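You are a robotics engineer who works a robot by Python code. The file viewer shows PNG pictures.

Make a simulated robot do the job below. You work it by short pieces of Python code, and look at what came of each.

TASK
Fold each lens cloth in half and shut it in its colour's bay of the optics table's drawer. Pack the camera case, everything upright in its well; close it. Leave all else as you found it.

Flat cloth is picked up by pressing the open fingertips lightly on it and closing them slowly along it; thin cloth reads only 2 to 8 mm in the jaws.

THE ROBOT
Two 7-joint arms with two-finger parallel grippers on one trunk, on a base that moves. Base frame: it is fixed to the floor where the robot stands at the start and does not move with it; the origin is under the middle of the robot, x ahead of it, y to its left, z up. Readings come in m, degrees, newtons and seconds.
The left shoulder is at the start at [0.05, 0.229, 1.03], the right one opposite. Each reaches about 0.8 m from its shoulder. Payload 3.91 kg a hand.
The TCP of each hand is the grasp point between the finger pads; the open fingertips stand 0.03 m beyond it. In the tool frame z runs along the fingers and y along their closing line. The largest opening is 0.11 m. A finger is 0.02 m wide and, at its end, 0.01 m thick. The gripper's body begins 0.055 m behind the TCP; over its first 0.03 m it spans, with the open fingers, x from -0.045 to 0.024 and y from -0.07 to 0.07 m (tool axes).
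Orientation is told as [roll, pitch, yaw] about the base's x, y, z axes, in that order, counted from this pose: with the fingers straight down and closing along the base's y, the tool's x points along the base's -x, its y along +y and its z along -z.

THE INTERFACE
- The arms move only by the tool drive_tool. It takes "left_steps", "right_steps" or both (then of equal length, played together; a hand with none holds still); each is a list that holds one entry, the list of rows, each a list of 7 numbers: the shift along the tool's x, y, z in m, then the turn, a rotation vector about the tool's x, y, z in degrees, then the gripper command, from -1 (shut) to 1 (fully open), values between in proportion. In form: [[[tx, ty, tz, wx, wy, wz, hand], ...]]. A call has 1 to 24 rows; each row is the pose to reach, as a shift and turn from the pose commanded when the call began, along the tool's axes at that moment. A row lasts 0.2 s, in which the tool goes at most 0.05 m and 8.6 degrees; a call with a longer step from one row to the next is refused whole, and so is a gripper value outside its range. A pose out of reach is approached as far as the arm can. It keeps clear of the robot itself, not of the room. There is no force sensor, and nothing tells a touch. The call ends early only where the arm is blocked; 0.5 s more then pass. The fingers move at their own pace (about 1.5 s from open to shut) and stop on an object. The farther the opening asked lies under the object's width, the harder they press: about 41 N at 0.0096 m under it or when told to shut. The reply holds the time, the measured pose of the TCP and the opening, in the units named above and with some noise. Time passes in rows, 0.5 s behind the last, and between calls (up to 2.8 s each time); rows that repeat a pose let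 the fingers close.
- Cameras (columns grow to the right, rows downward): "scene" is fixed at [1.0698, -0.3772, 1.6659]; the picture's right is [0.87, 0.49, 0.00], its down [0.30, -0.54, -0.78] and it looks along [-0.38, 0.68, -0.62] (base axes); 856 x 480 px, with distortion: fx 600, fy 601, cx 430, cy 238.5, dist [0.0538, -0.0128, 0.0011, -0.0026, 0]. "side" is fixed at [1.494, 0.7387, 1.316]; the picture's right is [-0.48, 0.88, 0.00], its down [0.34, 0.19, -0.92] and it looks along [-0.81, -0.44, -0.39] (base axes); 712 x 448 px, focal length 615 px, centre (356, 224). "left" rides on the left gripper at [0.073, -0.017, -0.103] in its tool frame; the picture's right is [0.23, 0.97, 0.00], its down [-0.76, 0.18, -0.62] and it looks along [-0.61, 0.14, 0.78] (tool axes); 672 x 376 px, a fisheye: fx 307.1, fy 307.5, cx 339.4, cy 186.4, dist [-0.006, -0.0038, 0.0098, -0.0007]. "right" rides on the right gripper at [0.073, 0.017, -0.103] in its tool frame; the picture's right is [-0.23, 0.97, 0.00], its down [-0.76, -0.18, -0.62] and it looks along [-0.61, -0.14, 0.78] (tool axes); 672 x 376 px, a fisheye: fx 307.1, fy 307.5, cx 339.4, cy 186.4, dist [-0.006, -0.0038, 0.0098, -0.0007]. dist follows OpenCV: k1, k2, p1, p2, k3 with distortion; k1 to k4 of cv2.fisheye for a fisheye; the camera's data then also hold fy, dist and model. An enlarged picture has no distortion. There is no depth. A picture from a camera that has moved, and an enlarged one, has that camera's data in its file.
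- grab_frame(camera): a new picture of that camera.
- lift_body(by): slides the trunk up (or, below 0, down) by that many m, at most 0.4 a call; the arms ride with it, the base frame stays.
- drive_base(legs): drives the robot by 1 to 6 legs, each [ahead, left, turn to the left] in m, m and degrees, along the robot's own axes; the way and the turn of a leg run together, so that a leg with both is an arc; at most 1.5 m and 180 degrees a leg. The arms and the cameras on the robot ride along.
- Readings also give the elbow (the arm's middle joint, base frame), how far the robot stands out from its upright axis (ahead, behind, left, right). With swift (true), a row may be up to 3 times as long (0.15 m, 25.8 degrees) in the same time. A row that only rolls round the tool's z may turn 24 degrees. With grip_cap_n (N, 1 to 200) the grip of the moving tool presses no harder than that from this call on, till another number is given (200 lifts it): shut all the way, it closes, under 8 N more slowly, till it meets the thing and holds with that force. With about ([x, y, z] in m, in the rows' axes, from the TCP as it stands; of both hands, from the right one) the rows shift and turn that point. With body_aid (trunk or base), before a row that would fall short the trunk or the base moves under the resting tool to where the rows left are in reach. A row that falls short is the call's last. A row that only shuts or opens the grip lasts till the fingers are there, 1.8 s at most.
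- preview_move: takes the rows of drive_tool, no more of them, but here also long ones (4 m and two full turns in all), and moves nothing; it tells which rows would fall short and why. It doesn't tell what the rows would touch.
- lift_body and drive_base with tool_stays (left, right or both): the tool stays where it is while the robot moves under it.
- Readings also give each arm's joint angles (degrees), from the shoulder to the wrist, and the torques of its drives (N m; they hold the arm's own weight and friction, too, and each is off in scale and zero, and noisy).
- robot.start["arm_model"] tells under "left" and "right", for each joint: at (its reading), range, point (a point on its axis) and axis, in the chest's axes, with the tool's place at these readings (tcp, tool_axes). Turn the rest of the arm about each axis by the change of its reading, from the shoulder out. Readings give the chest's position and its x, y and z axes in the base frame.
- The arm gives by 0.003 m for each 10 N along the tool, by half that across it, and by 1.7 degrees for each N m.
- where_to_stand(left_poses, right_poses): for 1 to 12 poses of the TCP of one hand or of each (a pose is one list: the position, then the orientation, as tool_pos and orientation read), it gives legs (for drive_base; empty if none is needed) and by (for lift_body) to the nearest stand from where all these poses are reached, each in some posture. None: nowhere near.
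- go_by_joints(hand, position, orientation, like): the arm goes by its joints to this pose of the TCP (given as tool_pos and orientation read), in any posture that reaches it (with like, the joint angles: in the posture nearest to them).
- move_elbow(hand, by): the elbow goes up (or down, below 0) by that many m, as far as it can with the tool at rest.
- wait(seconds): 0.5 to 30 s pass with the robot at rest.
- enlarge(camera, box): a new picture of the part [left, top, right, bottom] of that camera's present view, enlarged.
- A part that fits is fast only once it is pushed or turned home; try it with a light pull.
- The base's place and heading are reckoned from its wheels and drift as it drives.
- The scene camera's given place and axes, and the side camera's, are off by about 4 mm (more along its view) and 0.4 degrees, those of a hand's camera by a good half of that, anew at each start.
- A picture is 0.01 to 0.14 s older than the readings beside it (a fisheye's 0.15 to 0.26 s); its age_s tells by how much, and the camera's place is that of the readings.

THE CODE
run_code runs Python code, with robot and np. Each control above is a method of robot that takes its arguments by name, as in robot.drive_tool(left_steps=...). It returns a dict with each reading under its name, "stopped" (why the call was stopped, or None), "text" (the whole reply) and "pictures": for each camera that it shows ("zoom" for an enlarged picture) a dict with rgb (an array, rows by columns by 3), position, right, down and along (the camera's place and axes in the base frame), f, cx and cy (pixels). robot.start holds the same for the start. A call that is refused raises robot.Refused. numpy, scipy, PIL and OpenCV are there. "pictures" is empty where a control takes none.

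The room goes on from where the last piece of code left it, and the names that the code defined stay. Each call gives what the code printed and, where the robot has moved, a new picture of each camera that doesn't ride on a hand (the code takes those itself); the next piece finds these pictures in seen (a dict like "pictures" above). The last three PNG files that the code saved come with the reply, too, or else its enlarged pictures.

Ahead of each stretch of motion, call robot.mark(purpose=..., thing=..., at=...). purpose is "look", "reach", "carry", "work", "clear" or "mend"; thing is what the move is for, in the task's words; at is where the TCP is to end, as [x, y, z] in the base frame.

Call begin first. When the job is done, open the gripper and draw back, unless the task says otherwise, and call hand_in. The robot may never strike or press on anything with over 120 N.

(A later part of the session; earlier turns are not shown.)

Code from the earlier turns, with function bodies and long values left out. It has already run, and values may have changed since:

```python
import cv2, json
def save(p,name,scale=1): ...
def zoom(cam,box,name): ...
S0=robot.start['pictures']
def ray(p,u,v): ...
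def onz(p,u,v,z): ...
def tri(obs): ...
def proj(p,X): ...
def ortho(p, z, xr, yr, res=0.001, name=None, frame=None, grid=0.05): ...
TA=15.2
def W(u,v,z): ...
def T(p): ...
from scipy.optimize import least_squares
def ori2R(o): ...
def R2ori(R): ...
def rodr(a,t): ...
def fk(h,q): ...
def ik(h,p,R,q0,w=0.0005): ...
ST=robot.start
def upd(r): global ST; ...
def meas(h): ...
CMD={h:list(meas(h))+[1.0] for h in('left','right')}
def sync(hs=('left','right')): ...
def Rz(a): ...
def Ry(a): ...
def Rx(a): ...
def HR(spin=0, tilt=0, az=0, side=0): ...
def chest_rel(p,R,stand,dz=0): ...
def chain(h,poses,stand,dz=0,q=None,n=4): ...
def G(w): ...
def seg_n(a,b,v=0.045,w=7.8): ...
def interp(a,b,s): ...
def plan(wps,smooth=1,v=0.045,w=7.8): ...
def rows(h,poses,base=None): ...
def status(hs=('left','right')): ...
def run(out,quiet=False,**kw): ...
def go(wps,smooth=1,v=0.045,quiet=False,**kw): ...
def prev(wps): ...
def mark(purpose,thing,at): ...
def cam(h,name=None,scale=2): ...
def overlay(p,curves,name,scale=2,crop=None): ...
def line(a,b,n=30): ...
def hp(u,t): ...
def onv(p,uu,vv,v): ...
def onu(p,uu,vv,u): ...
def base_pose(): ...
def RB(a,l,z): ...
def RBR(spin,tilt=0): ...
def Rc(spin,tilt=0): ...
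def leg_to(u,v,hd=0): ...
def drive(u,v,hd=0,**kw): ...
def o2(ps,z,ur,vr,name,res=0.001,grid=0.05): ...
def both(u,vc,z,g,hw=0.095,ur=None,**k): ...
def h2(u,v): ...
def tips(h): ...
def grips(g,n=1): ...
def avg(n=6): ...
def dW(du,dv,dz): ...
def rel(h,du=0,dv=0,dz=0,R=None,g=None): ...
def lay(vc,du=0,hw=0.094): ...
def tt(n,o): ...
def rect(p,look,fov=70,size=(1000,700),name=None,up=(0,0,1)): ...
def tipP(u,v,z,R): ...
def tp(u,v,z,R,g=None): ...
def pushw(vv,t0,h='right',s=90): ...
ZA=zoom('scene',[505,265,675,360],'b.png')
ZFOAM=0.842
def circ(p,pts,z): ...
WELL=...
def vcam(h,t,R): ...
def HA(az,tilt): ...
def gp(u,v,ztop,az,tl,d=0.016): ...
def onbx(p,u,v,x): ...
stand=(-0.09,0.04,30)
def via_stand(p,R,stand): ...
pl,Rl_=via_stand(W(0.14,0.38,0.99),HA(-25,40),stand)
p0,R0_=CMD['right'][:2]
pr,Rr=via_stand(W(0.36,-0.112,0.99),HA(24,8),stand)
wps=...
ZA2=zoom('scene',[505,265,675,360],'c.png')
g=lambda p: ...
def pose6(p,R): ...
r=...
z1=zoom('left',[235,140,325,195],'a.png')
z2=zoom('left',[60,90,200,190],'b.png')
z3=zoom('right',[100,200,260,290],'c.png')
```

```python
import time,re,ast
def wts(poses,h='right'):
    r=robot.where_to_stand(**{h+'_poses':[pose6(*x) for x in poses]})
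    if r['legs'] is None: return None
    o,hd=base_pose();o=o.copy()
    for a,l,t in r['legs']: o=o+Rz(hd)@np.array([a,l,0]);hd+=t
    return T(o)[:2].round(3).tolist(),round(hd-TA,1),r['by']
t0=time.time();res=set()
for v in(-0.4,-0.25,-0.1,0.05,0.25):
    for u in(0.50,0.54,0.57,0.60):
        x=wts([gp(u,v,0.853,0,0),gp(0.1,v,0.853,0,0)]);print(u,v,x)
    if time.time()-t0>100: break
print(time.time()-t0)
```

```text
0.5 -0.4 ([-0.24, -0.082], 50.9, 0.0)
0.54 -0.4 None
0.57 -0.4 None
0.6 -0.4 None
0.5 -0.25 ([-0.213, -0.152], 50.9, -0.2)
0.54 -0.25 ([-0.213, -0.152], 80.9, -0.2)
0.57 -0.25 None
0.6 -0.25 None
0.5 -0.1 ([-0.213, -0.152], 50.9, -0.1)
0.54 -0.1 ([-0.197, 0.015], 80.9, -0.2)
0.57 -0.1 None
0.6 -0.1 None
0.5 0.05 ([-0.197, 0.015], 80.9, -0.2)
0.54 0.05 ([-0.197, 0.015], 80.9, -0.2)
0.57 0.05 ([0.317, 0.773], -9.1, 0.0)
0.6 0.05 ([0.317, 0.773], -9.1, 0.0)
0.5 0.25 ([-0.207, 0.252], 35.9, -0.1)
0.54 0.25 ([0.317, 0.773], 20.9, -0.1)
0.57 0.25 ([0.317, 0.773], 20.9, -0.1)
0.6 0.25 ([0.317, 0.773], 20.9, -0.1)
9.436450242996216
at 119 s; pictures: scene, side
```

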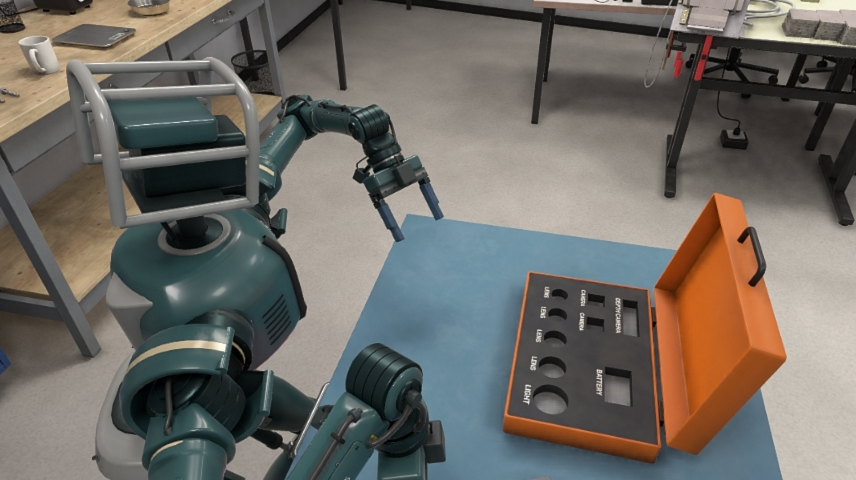

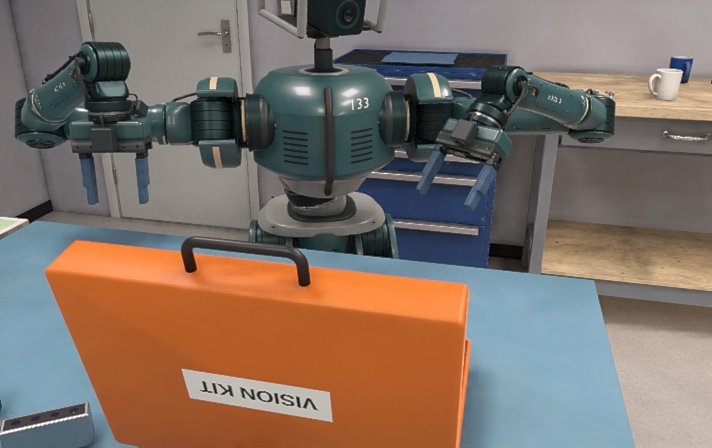

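```python
mark('reach','battery',W(0.359,-0.11,0.865))
drive(-0.218,-0.152,50.9); status()
Ln=cam('left','a.png');Rn=cam('right','b.png')
```

```text
drive None t 120.7 base T [-0.2229 -0.1508  0.    ] hd 50.6 chest [0.4175, -0.1213, 1.0256]
  left T [-0.1289  0.2489  0.991 ] err mm [0. 0. 0.] ang 0.0 w 0.0902 q [93, 74, -67, 134, 104, -68, 8]
  right T [ 0.2537 -0.1348  0.9907] err mm [0. 0. 0.] ang 0.0 w 0.0701 q [111, 85, -78, 126, 106, -110, 50]
at 121 s; pictures: scene, side, a.png, b.png
```

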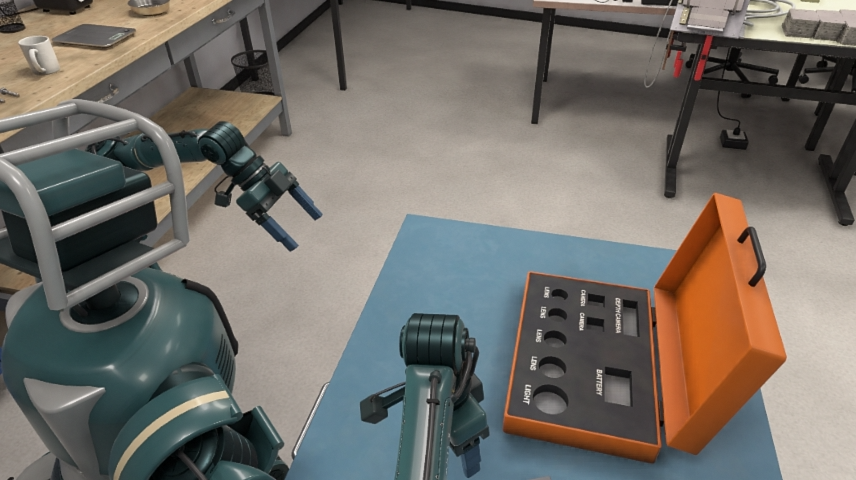

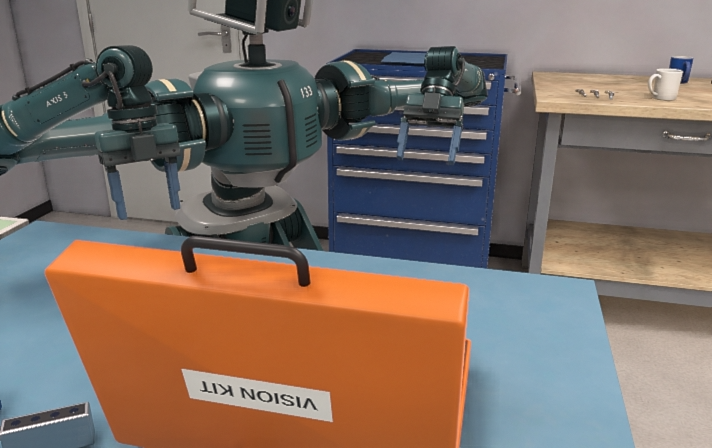

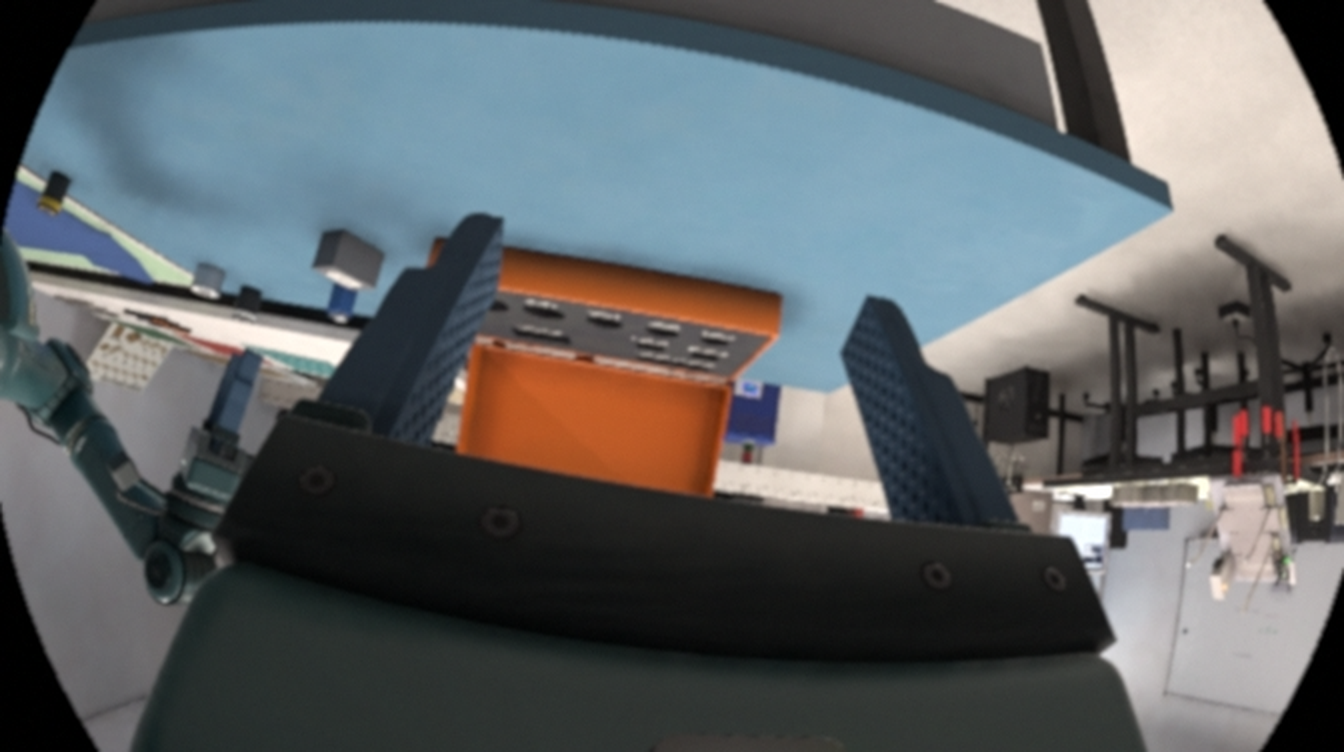

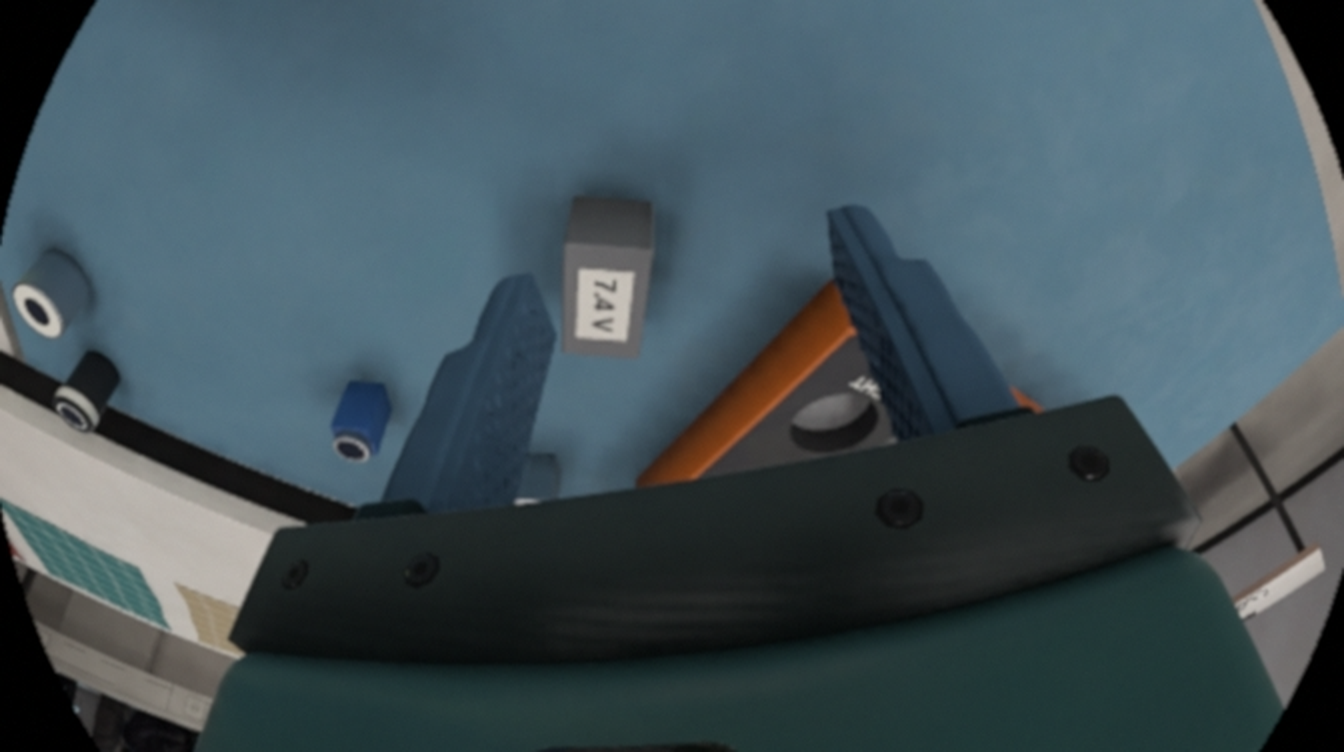

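```python
Ps=[cam('right') for _ in range(8)]
print(np.array([T(p['position']) for p in Ps])); print(np.array([p['along'] for p in Ps]))
t,R=meas('right');print(T(t+R@np.array([0.073,0.017,-0.103])))
z1=zoom('right',[255,80,355,195],'a.png')
z2=zoom('right',[340,130,470,245],'b.png')
z3=zoom('right',[0,110,210,245],'c.png')
for z in (z1,z2,z3): print(z['rgb'].shape,{k:v for k,v in z.items() if k!='rgb'})
```

```text
[[ 0.1808 -0.1847  1.0809]
 [ 0.1808 -0.1847  1.0809]
 [ 0.1808 -0.1847  1.0809]
 [ 0.1808 -0.1847  1.0809]
 [ 0.1808 -0.1847  1.0809]
 [ 0.1808 -0.1847  1.0809]
 [ 0.1808 -0.1847  1.0809]
 [ 0.1808 -0.1847  1.0809]]
[[ 0.4733  0.5474 -0.6901]
 [ 0.4733  0.5474 -0.6901]
 [ 0.4733  0.5474 -0.6901]
 [ 0.4733  0.5474 -0.6901]
 [ 0.4733  0.5474 -0.6901]
 [ 0.4733  0.5474 -0.6901]
 [ 0.4733  0.5474 -0.6901]
 [ 0.4733  0.5474 -0.6901]]
[ 0.1808 -0.1845  1.0826]
(672, 672, 3) {'position': array([ 0.8144, -0.0473,  1.0809]), 'right': array([-0.7334,  0.6789,  0.0356]), 'down': array([0.488 , 0.4893, 0.7228]), 'along': array([ 0.4733,  0.5474, -0.6901]), 'f': 1682.4, 'cx': 538.8, 'cy': 623.8, 'age_s': 0.24}
(672, 672, 3) {'position': array([ 0.8144, -0.0473,  1.0809]), 'right': array([-0.7334,  0.6789,  0.0356]), 'down': array([0.488 , 0.4893, 0.7228]), 'along': array([ 0.4733,  0.5474, -0.6901]), 'f': 1467.4, 'cx': -2.7, 'cy': 330.0, 'age_s': 0.24}
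(672, 672, 3) {'position': array([ 0.8144, -0.0473,  1.0809]), 'right': array([-0.7334,  0.6789,  0.0356]), 'down': array([0.488 , 0.4893, 0.7228]), 'along': array([ 0.4733,  0.5474, -0.6901]), 'f': 269.6, 'cx': 577.9, 'cy': 577.9, 'age_s': 0.24}
at 121 s; pictures: a.png, b.png, c.png
```

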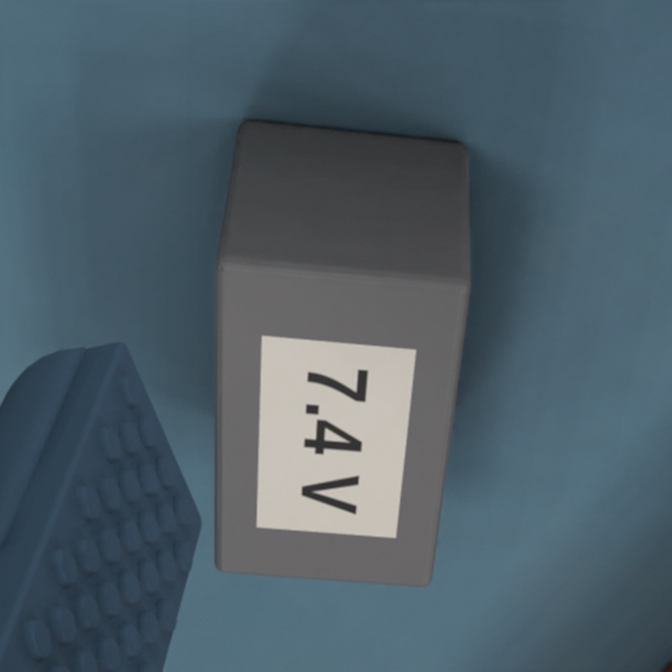

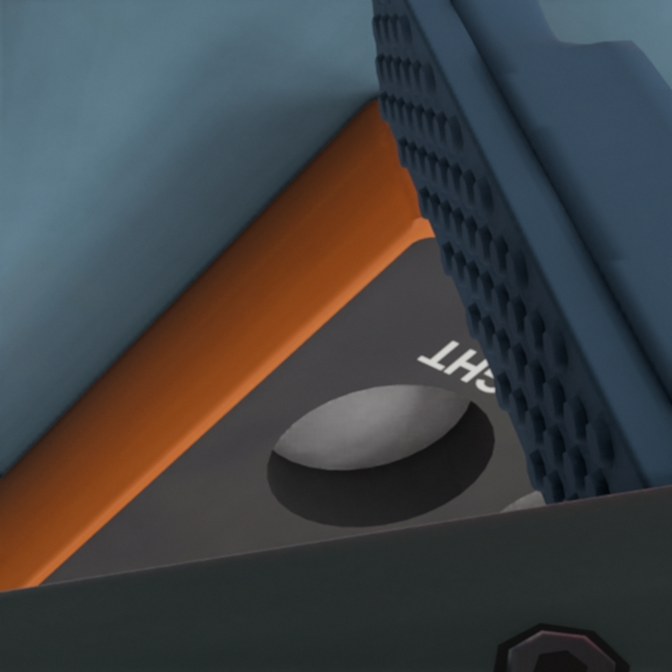

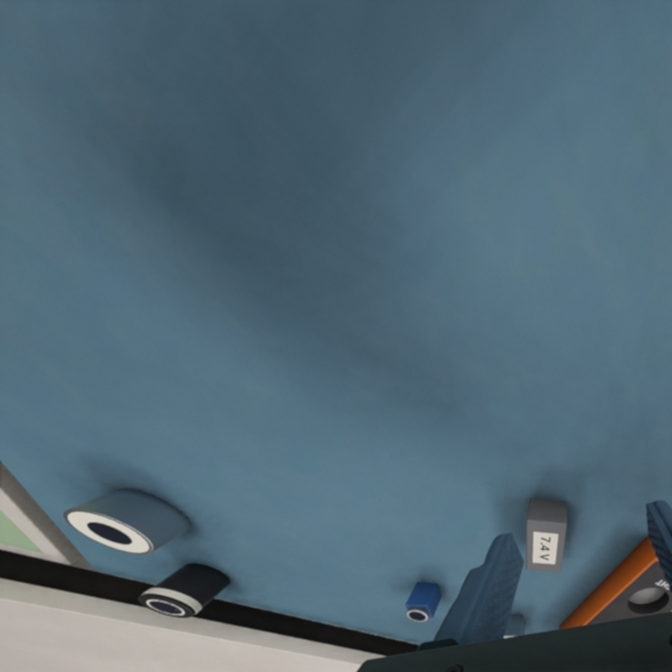

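```python
def mount(s,dy=0,dx=0):
    a=np.array([-0.6062,0.1412*s,0.7827]);a/=np.linalg.norm(a);r=np.array([0.2268*s,0.9739,0]);r-=a*(a@r);r/=np.linalg.norm(r)
    return dict(pos=np.array([0.073+dx,-0.017*s+dy,-0.103]),right=r,along=a,down=np.cross(a,r))
MT={'left':mount(1,-0.0007,0.0028),'right':mount(-1,-0.0014,0)}
print(MT['right'])
def fuse(h='right',k=0.35):
    p,R=meas(h);m=interp([CMD[h][0],CMD[h][1],0],[p,R,0],k);CMD[h][0],CMD[h][1]=m[0],m[1]
def repose(p,h,pose=None):
    q=dict(p);t,R=pose or CMD[h][:2];q['position']=t+R@MT[h]['pos']
    for k in('right','down','along'): q[k]=R@MT[h][k]
    return q
def hz(h,box,name=None):
    p=robot.enlarge(camera=h,box=[int(round(b)) for b in box])['pictures']['zoom']
    if name: save(p,name)
    return repose(p,h)
def hcam(h,name=None): return repose(cam(h,name),h)
def boxpts(u,v,yaw,L,Wd,z):
    c,s=np.cos(np.radians(yaw)),np.sin(np.radians(yaw))
    return np.array([W(u+a*c*L/2-b*s*Wd/2,v+a*s*L/2+b*c*Wd/2,z) for a,b in[(-1,-1),(-1,1),(1,1),(1,-1)]])
q=repose(z1,'right')
def f(x):
    u,v,yaw,L,Wd,H=x
    return np.r_[(proj(q,boxpts(u,v,yaw,L,Wd,0.8+H))-[(218,261),(472,286),(432,588),(214,571)]).ravel(),(proj(q,boxpts(u,v,yaw,L,Wd,0.8)[:2])-[(242,117),(471,141)]).ravel()]
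s=least_squares(f,[0.36,-0.11,24,0.07,0.04,0.052]);print(s.x,np.abs(s.fun).max())
q=repose(z2,'right')
for z in(0.840,0.842,0.844): print(z,circ(q,[(267,470),(350,526),(495,436),(425,385),(330,402),(450,497)],z))
Rn_=repose(Rn,'right')
print('light',T(onz(Rn_,*h2(37,310),0.843)),'white',T(onz(Rn_,*h2(74,414),0.86)),'blue2',T(onz(Rn_,*h2(351,449),0.852)))
```

```text
{'pos': array([ 0.073 ,  0.0156, -0.103 ]), 'right': array([-0.2268,  0.9739,  0.    ]), 'along': array([-0.6062, -0.1412,  0.7827]), 'down': array([-0.7623, -0.1775, -0.6224])}
[ 0.3641 -0.105  23.9625  0.0719  0.0423  0.0463] 1.0443774862003465
0.84 (array([0.3828, 0.0715]), np.float64(0.059629104537801125), np.float64(0.0007163164409533032))
0.842 (array([0.3812, 0.0694]), np.float64(0.0591375031484502), np.float64(0.0007104108993505436))
0.844 (array([0.3795, 0.0673]), np.float64(0.058645901759093996), np.float64(0.0007045053577463545))
light [ 0.5702 -0.4928  0.843 ] white [ 0.6683 -0.4652  0.86  ] blue2 [ 0.5575 -0.2053  0.852 ]
at 121 s; pictures: none, as the robot has not moved
```

```python
OFF=np.array([-0.007,-0.007])
def wl(n): return np.array(WELL[n][:2])+OFF
def gpose(u,v,ztop,az,tl,d=0.018,up=0.0,back=0.0):
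    R=HA(az,tl);f=(d/2)*np.tan(np.radians(tl))
    return tipP(u+f*np.cos(np.radians(az)),v+f*np.sin(np.radians(az)),ztop-d+up,R)-back*R[:,2],R
def rw(pR,g=None,**k): return dict(right=(pR[0],pR[1],g),**k)
tl=22
for tl in(22,):
    r=prev([rw(gpose(0.364,-0.105,0.85,24,tl,back=0.04)),rw(gpose(0.364,-0.105,0.85,24,tl)),rw(gpose(0.364,-0.105,0.85,24,tl,up=0.08)),rw(gpose(*wl('B'),0.872,90,tl,up=0.05)),rw(gpose(*wl('B'),0.872,90,tl))])
print('others')
for a in [(0.57,-0.493,0.843,-25,20),(0.668,-0.465,0.86,-18,35),(0.69,-0.123,0.853,10,35),(*wl('L1'),0.90,56,35),(0.24,-0.532,0.85,-30,20)]:
    print(a);prev([rw(gpose(0.45,-0.2,0.93,10,20)),rw(gpose(*a))])
if 'every row is in reach' in r['text']:
    mark('reach','battery',gpose(0.364,-0.105,0.85,24,tl)[0])
    go([rw(gpose(0.364,-0.105,0.85,24,tl,back=0.04),G(0.065))]);fuse()
    A=hcam('right','a.png')
```

```text
every row is in reach
others
(0.57, -0.493, 0.843, -25, 20)
every row is in reach
(0.668, -0.465, 0.86, -18, 35)
every row is in reach
(0.69, -0.123, 0.853, 10, 35)
every row is in reach
(np.float64(0.3761), np.float64(0.3208), 0.9, 56, 35)
every row is in reach
(0.24, -0.532, 0.85, -30, 20)
right hand would fall short: row 2 (row 2: joint 2, 6 at its end (1 is at the shoulder); short by 0.092 m and 9.0 degrees; another posture of the arm reaches the last pose; with body_aid the robot looks for a place from which the rows are in reach)
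t 122.1 rows 4 chest [0.4177, -0.1217, 1.0256]
  right T [ 0.3428 -0.1155  0.896 ] err mm [-0.6 -1.3 -0.9] ang 0.2 w 0.0647 q [97, 90, -87, 125, 76, -88, 62]
at 122 s; pictures: scene, side, a.png
```

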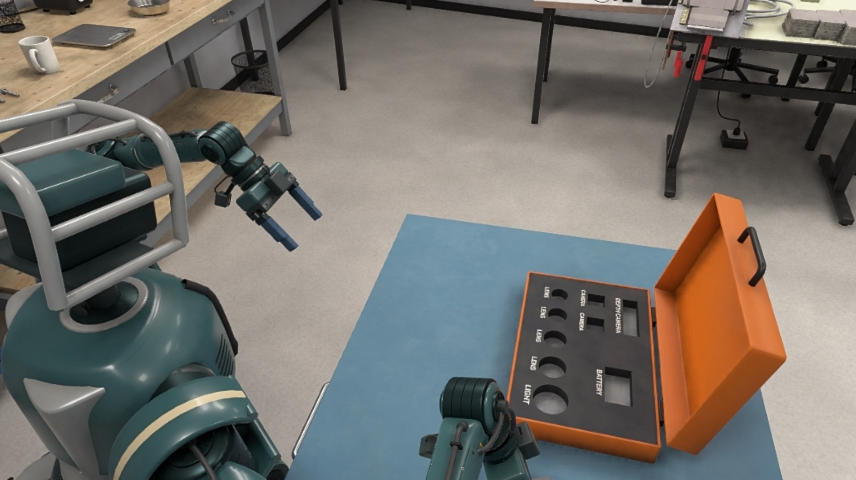

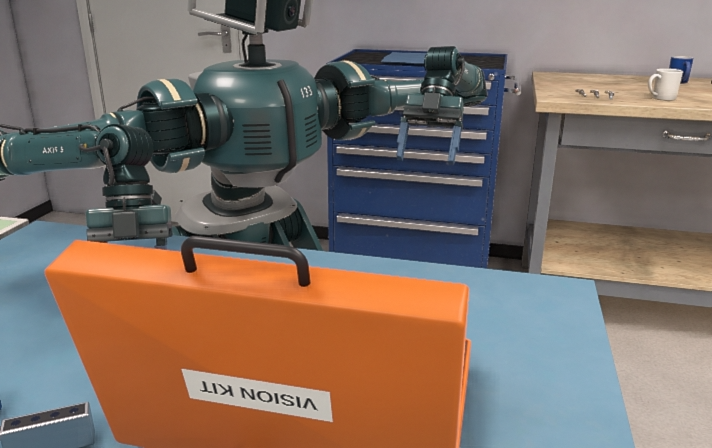

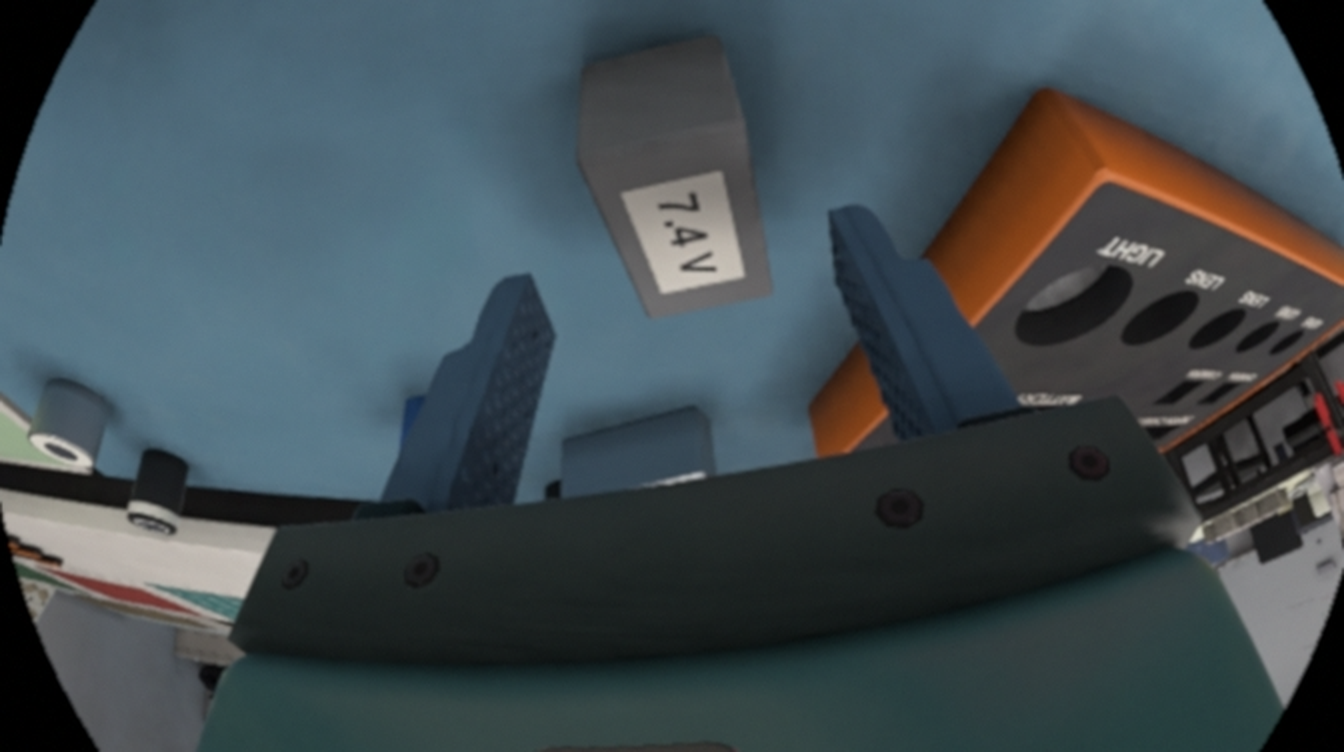

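```python
A2=hcam('right');print(np.abs(A2['rgb'].astype(int)-A['rgb']).mean(),A2['age_s'])
def zbox(h,pts,pad=8):
    q=repose(cam(h),h);uv=proj(q,pts);lo=uv.min(0)-pad;hi=uv.max(0)+pad
    return [max(0,lo[0]),max(0,lo[1]),min(671,hi[0]),min(375,hi[1])]
def boxcurves(u,v,yaw,L,Wd,z0,z1):
    a=boxpts(u,v,yaw,L,Wd,z0);b=boxpts(u,v,yaw,L,Wd,z1)
    return [np.vstack([a,a[:1]]),np.vstack([b,b[:1]])]
cv=boxcurves(0.364,-0.105,24,0.0705,0.041,0.8,0.85)
Z=hz('right',zbox('right',np.vstack(cv)))
overlay(Z,cv,'a.png',scale=1.5)
```

```text
6.693432592451875 0.247
at 122 s; pictures: a.png
```

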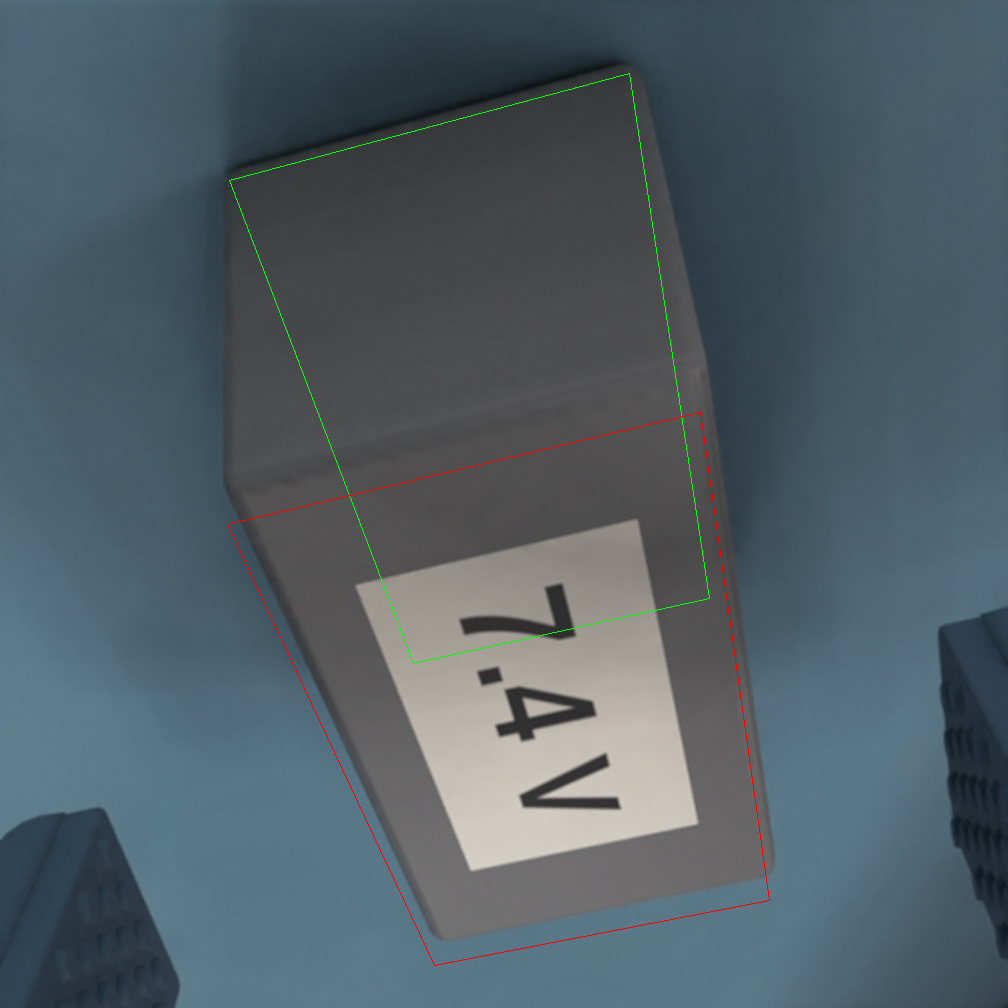

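```python
def fitbox(q,top,bot,x0,sc=1.0,fix=None):
    def f(x):
        u,v,yaw,L,Wd,H=x;a=proj(q,boxpts(u,v,yaw,L,Wd,0.8+H));b=proj(q,boxpts(u,v,yaw,L,Wd,0.8))
        return np.concatenate([a[i]-np.array(p)/sc for i,p in top.items()]+[b[i]-np.array(p)/sc for i,p in bot.items()])
    s=least_squares(f,x0);print('box',s.x,'res',np.abs(s.fun).max().round(1));return s.x
x=fitbox(Z,{0:(225,484),1:(708,363),2:(777,873),3:(436,943)},{0:(227,171),1:(636,59)},[0.364,-0.105,24,0.07,0.04,0.046],1.5)
gpz=gpose(x[0],x[1],0.8+x[5],x[2],22,d=0.016)
go([rw(gpz,G(0.058),v=0.018),rw(gpz,-1)],smooth=0,grip_cap_n=40)
HELD=dict(n='battery',c=CMD['right'][1].T@(W(x[0],x[1],0.8)-CMD['right'][0]),x=x)
print(HELD, ST['right_joint torques'])
```

```text
box [ 0.3636 -0.1043 24.2731  0.0724  0.0421  0.0459] res 2.1
t 124.2 rows 4 chest [0.4177, -0.1217, 1.0256]
  right T [ 0.3568 -0.1075  0.8588] err mm [0.5 0.1 1.1] ang 0.3 w 0.0412 q [92, 89, -90, 123, 72, -81, 62]
{'n': 'battery', 'c': array([0.0142, 0.    , 0.0565]), 'x': array([ 0.3636, -0.1043, 24.2731,  0.0724,  0.0421,  0.0459])} [6.22, -0.62, 6.19, -0.35, -0.31, 0.21, -0.04]
at 124 s; pictures: scene, side
```

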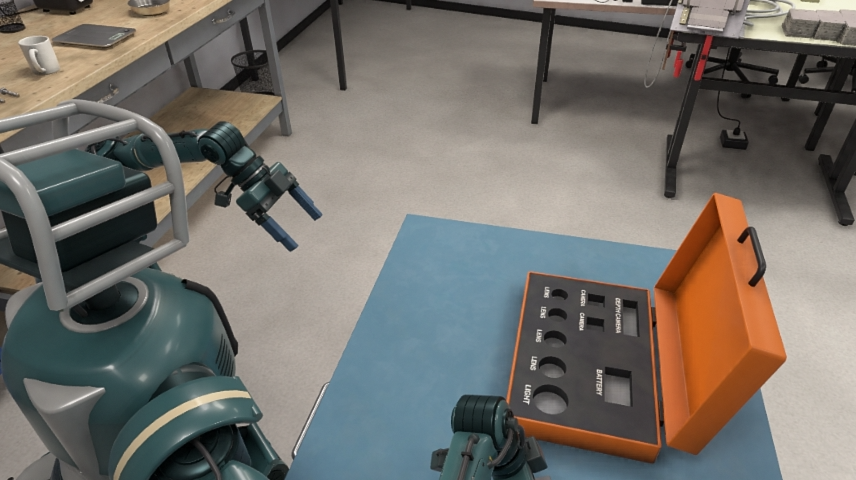

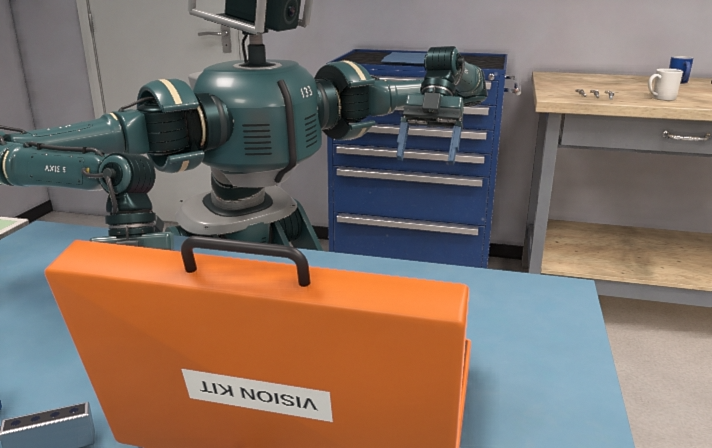

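```python
def ppose(u,v,zb,az,tl): 
    R=HA(az,tl);return W(u,v,zb)-R@HELD['c'],R
def held_now(h='right'): return T(CMD[h][0]+CMD[h][1]@HELD['c'])
def settle(out):
    # ease the end of a path: last step is split so the arm is at rest for the pictures
    for h in out:
        a=out[h][-2] if len(out[h])>1 else CMD[h];b=out[h][-1];out[h][-1:]=[interp(a,b,0.8),b]
    return out
def carry(well,az,tl,zc=0.885,zh=0.851,mid=None):
    p=held_now();a0=HELD['az'];w=wl(well)
    d=np.array(w)-p[:2];dn=d/np.linalg.norm(d)
    wps=[rw(ppose(p[0],p[1],0.83,a0,tl),v=0.03),rw(ppose(*(p[:2]+0.02*dn),zc,a0+(az-a0)*0.1,tl))]
    if mid is not None: wps.append(rw(ppose(*mid,zc+0.005,(a0+az)/2,tl)))
    wps+=[rw(ppose(*(w-0.015*dn),zc-0.005,az,tl)),rw(ppose(*w,zh,az,tl),v=0.02)]
    r=prev(wps)
    if 'every row is in reach' not in r['text']: raise RuntimeError('reach')
    mark('carry',HELD['n'],ppose(*w,0.822,az,tl)[0])
    run(settle(plan(wps)));fuse()
def szbox(c,pts,pad=8):
    q=S0['scene'] if c=='scene' else cam(c);uv=proj(q,pts);lo=uv.min(0)-pad;hi=uv.max(0)+pad
    return [int(lo[0]),int(lo[1]),int(hi[0])+1,int(hi[1])+1]
HELD['az']=x[2]
carry('B',90.3,22)
def look3(well,r=0.05):
    global ZR,ZS,ZL
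    w=wl(well);ZR=hz('right',zbox('right',np.vstack(boxcurves(*w,0,2*r,2*r,0.842,0.87)),0),'a.png')
    w=WELL[well];ZS=zoom('scene',szbox('scene',np.vstack(boxcurves(w[0],w[1],0,2*r,2*r,0.842,0.88)),2),'b.png')
    w=wl(well);ZL=zoom('left',szbox('left',np.vstack(boxcurves(*w,0,2*r,2*r,0.842,0.90)),3),'c.png')
look3('B')
```

```text
every row is in reach
t 127.5 rows 14 chest [0.419, -0.1217, 1.0259]
  right T [0.4868 0.1149 0.9085] err mm [-1.   1.2 -0.2] ang 0.2 w 0.0412 q [93, 39, -82, 39, 98, -81, -39]
at 127 s; pictures: scene, side, a.png, b.png, c.png
```

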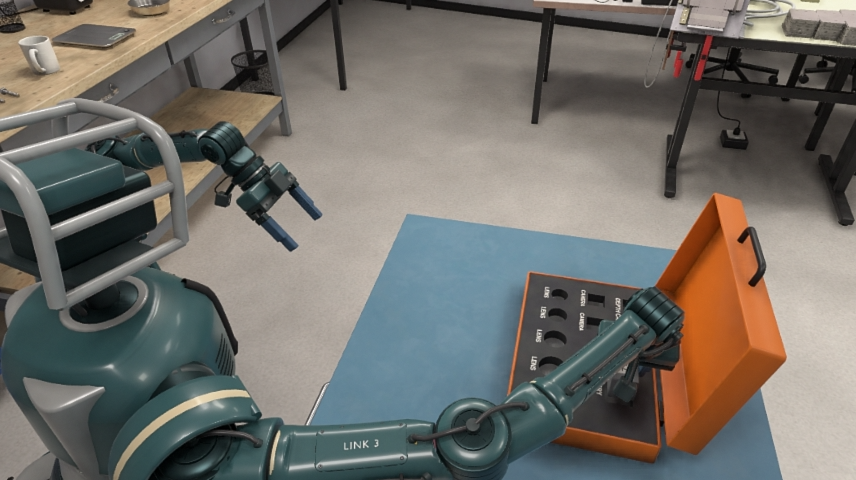

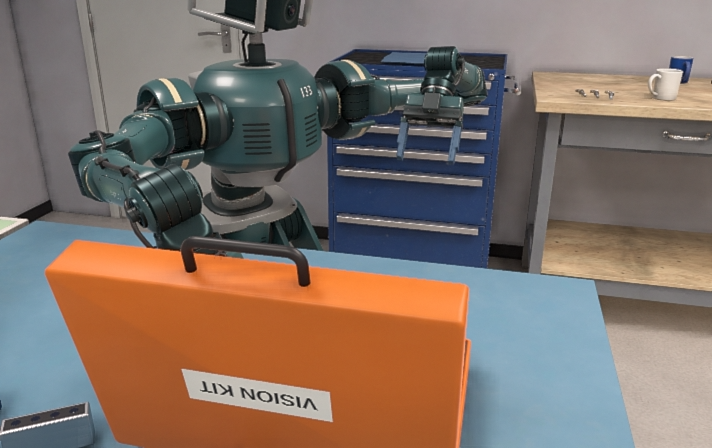

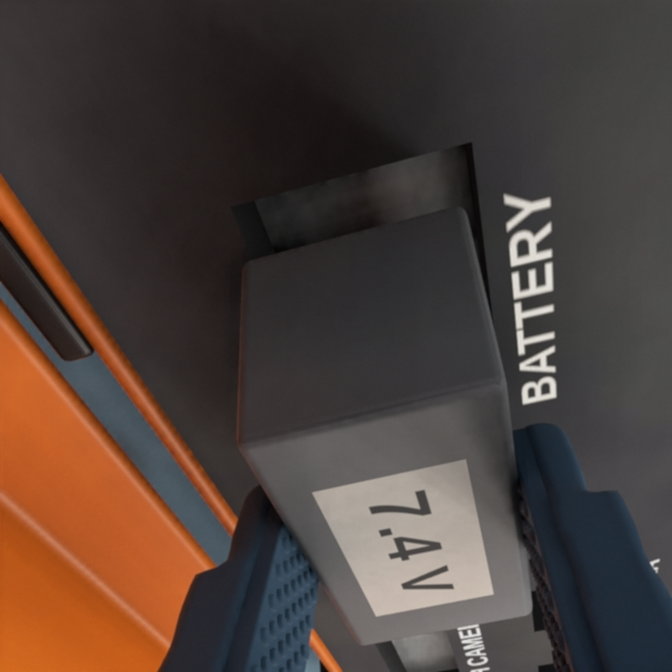

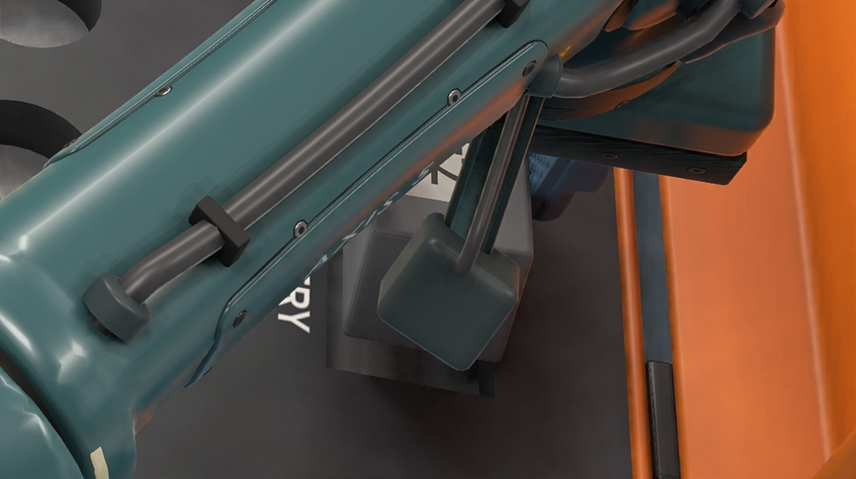

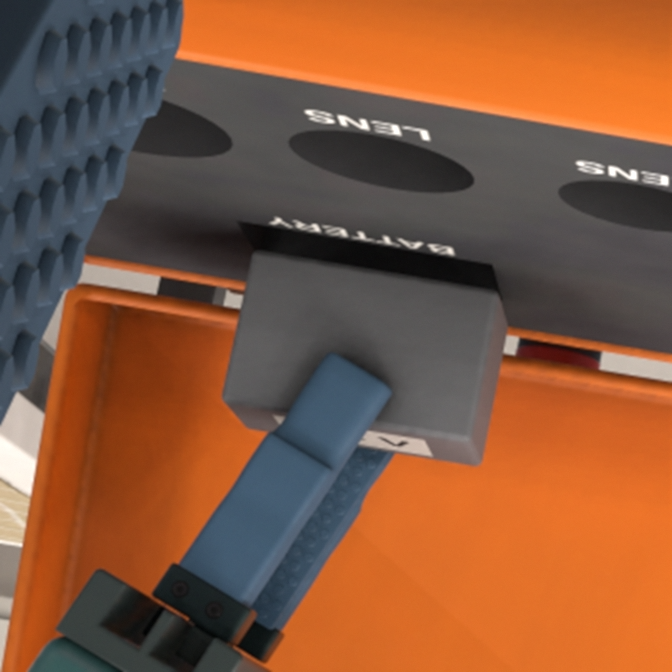

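```python
def wellcorner(n,su,sv): w=WELL[n];return np.array([w[0]+su*w[2]/2,w[1]+sv*w[3]/2])
def regcam(p,n,pts):
    # rigid 2D registration of this picture's foam plane on the well map
    A=np.array([T(onz(p,*uv,ZFOAM))[:2] for uv in pts.values()]);Bm=np.array([wellcorner(n,*k) for k in pts])
    a,b=A-A.mean(0),Bm-Bm.mean(0);th=np.arctan2((a[:,0]*b[:,1]-a[:,1]*b[:,0]).sum(),(a*b).sum())
    print('  shift',((A.mean(0)-Bm.mean(0))*1000).round(1),'rot %.1f'%np.degrees(th),'scale %.3f'%(np.linalg.norm(a)/np.linalg.norm(b)))
    return A.mean(0),Bm.mean(0),th
def solvebox(n,dims,views,z0=0.851):
    regs=[regcam(p,n,wp) for p,wp,_ in views];w=WELL[n]
    def f(x):
        r=[]
        for (p,_,ip),(a,b,th),k in zip(views,regs,range(9)):
            for (su,sv),uv in ip.items():
                c=np.array(w[:2])+x[:2]+Rz(x[3])[:2,:2]@np.array([su*dims[0]/2,sv*dims[1]/2])
                c=a+Rz(-np.degrees(th)*ROTW)[:2,:2]@(c-b);X=W(*c,x[2])
                r+=list((proj(p,X)[0]-uv)/p['f']*np.linalg.norm(X-p['position'])*1000)
        return np.array(r+[(x[2]-z0)*100,x[3]*0.05])
    s=least_squares(f,[0,0,z0,0],x_scale=[1e-3,1e-3,1e-3,1]);print('offset mm',(s.x[:2]*1000).round(1),'z %.4f yaw %.2f'%(s.x[2],s.x[3]),'res',s.fun.round(1));return s.x
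ROTW=1
xs=solvebox('B',(0.0415,0.0715),[(ZR,{(1,-1):(230,207),(-1,-1):(471,142)},{(1,-1):(244,262),(-1,-1):(463,206)}),
 (ZL,{(-1,-1):(239,222),(-1,1):(494,265)},{(-1,-1):(254,249),(-1,1):(501,291)}),
 (ZS,{(-1,-1):(326,367),(1,-1):(494,398)},{(-1,-1):(343,335),(1,-1):(503,362)})])
print(held_now(),wl('B'))
```

```text
shift [ -8.6 -12.1] rot -0.1 scale 1.030
  shift [ 7.6 -8.1] rot 0.2 scale 1.018
  shift [ 0.2 -0.1] rot -0.7 scale 1.002
offset mm [1.2 5. ] z 0.8493 yaw 0.83 res [ 0.1 -0.  -0.7 -0.6  1.2  0.9 -0.6  0.2 -0.   0.1 -0.9  0.1 -0.2  0. ]
[0.4873 0.1222 0.8509] [0.4877 0.1217]
at 127 s; pictures: none, as the robot has not moved
```

```python
def shift(du=0,dv=0,dz=0,yaw=0,g=None,base=None):
    p,R=(base or CMD['right'])[:2];c=p+R@HELD['c'];R2=Rz(yaw)@R
    return (c+dW(du,dv,dz)-R2@HELD['c'],R2,g)
run(settle(plan([dict(right=shift(-0.001,-0.0048,-0.005,-1.0))],smooth=0)))
look3('B')
```

```text
t 128.0 rows 2 chest [0.419, -0.1217, 1.0259]
  right T [0.4861 0.1092 0.9046] err mm [-0.1 -0.2  1. ] ang 0.2 w 0.0412 q [93, 41, -82, 43, 97, -80, -37]
at 128 s; pictures: scene, side, a.png, b.png, c.png
```

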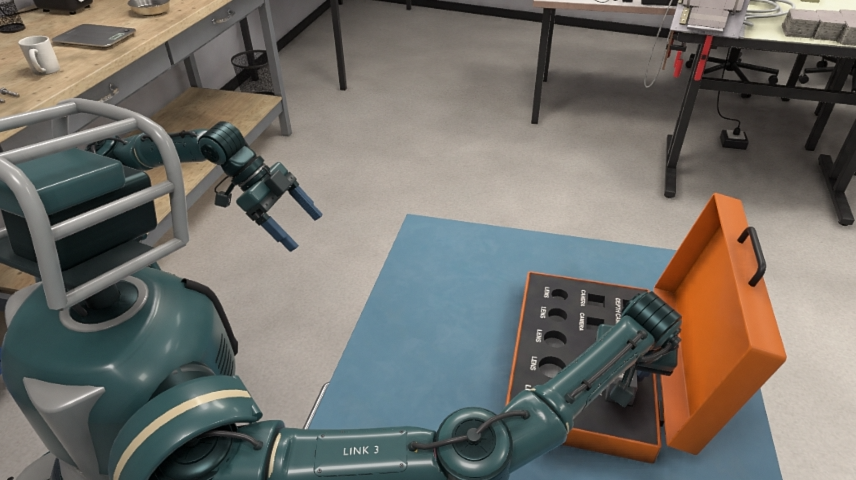

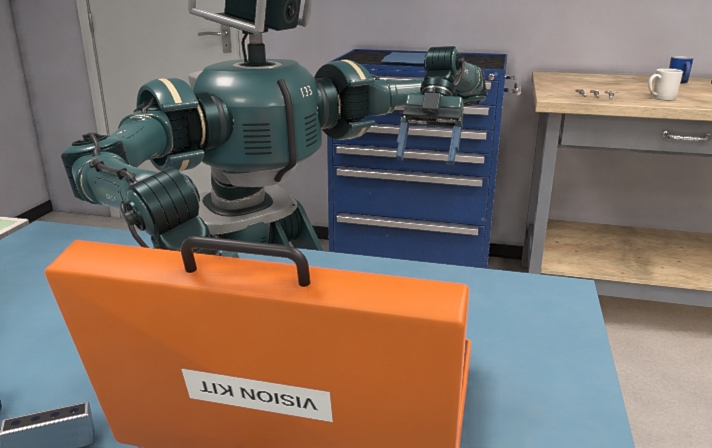

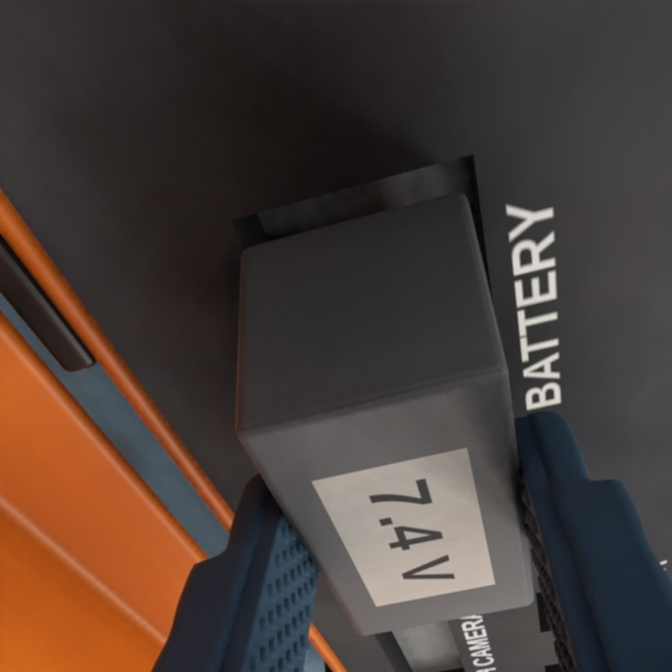

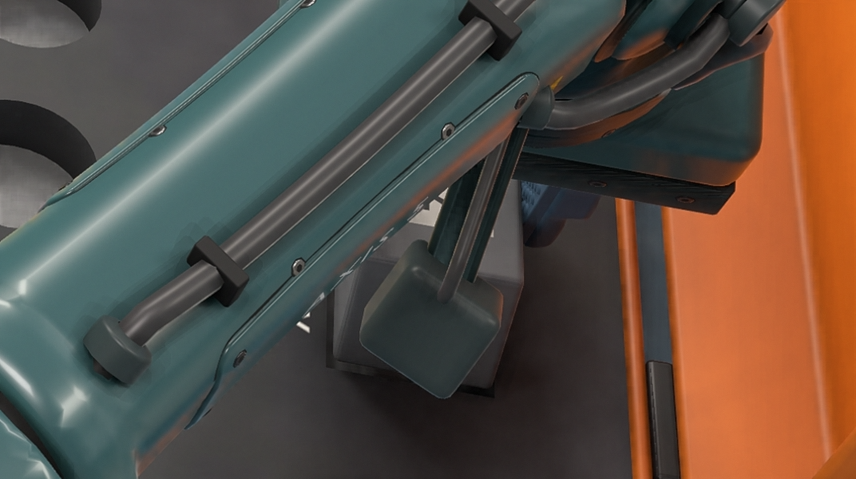

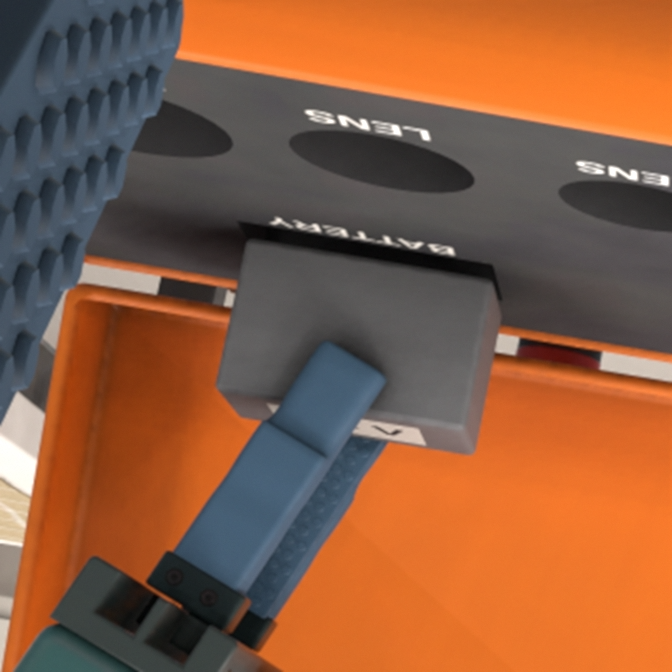

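```python
ZL0=ZL;look3('B');print(cv2.phaseCorrelate(g(ZL0)[300:470,200:520],g(ZL)[300:470,200:520]))
import os;os.remove('b.png')
```

```text
((-0.009939531712973348, -0.0023242930640918757), 1.0675752660963271)
at 128 s; pictures: a.png, c.png
```

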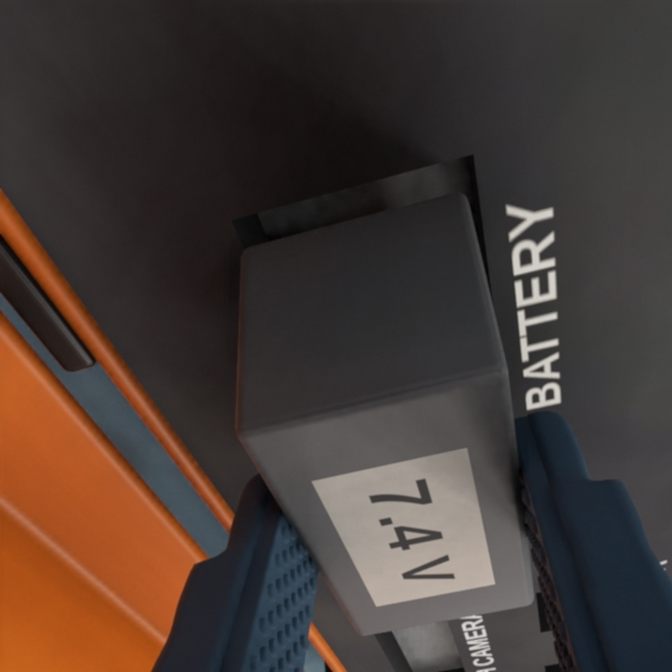

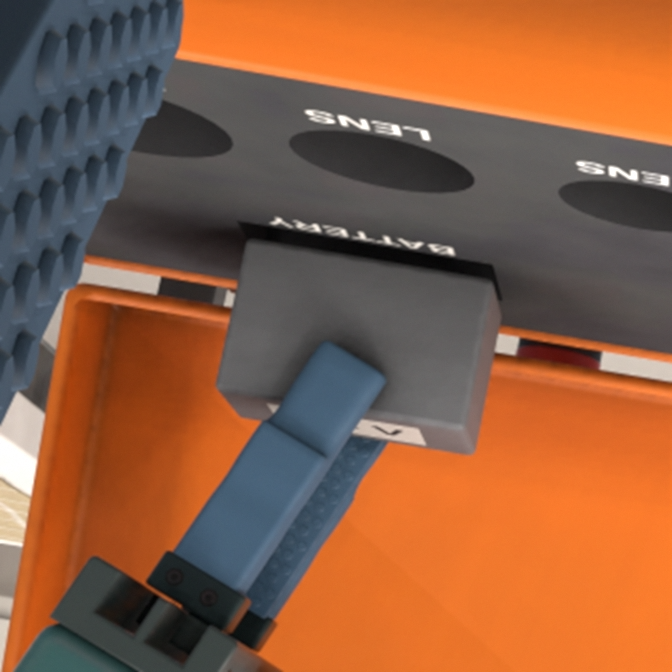

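```python
def pause():
    upd(robot.wait(seconds=0.5));fuse()
pause();status(['right'])
look3('B');os.remove('b.png')
```

```text
right T [0.4861 0.1092 0.9046] err mm [-0.1 -0.1  0.6] ang 0.2 w 0.0412 q [93, 41, -82, 42, 97, -80, -37]
at 129 s; pictures: scene, side, a.png, c.png
```

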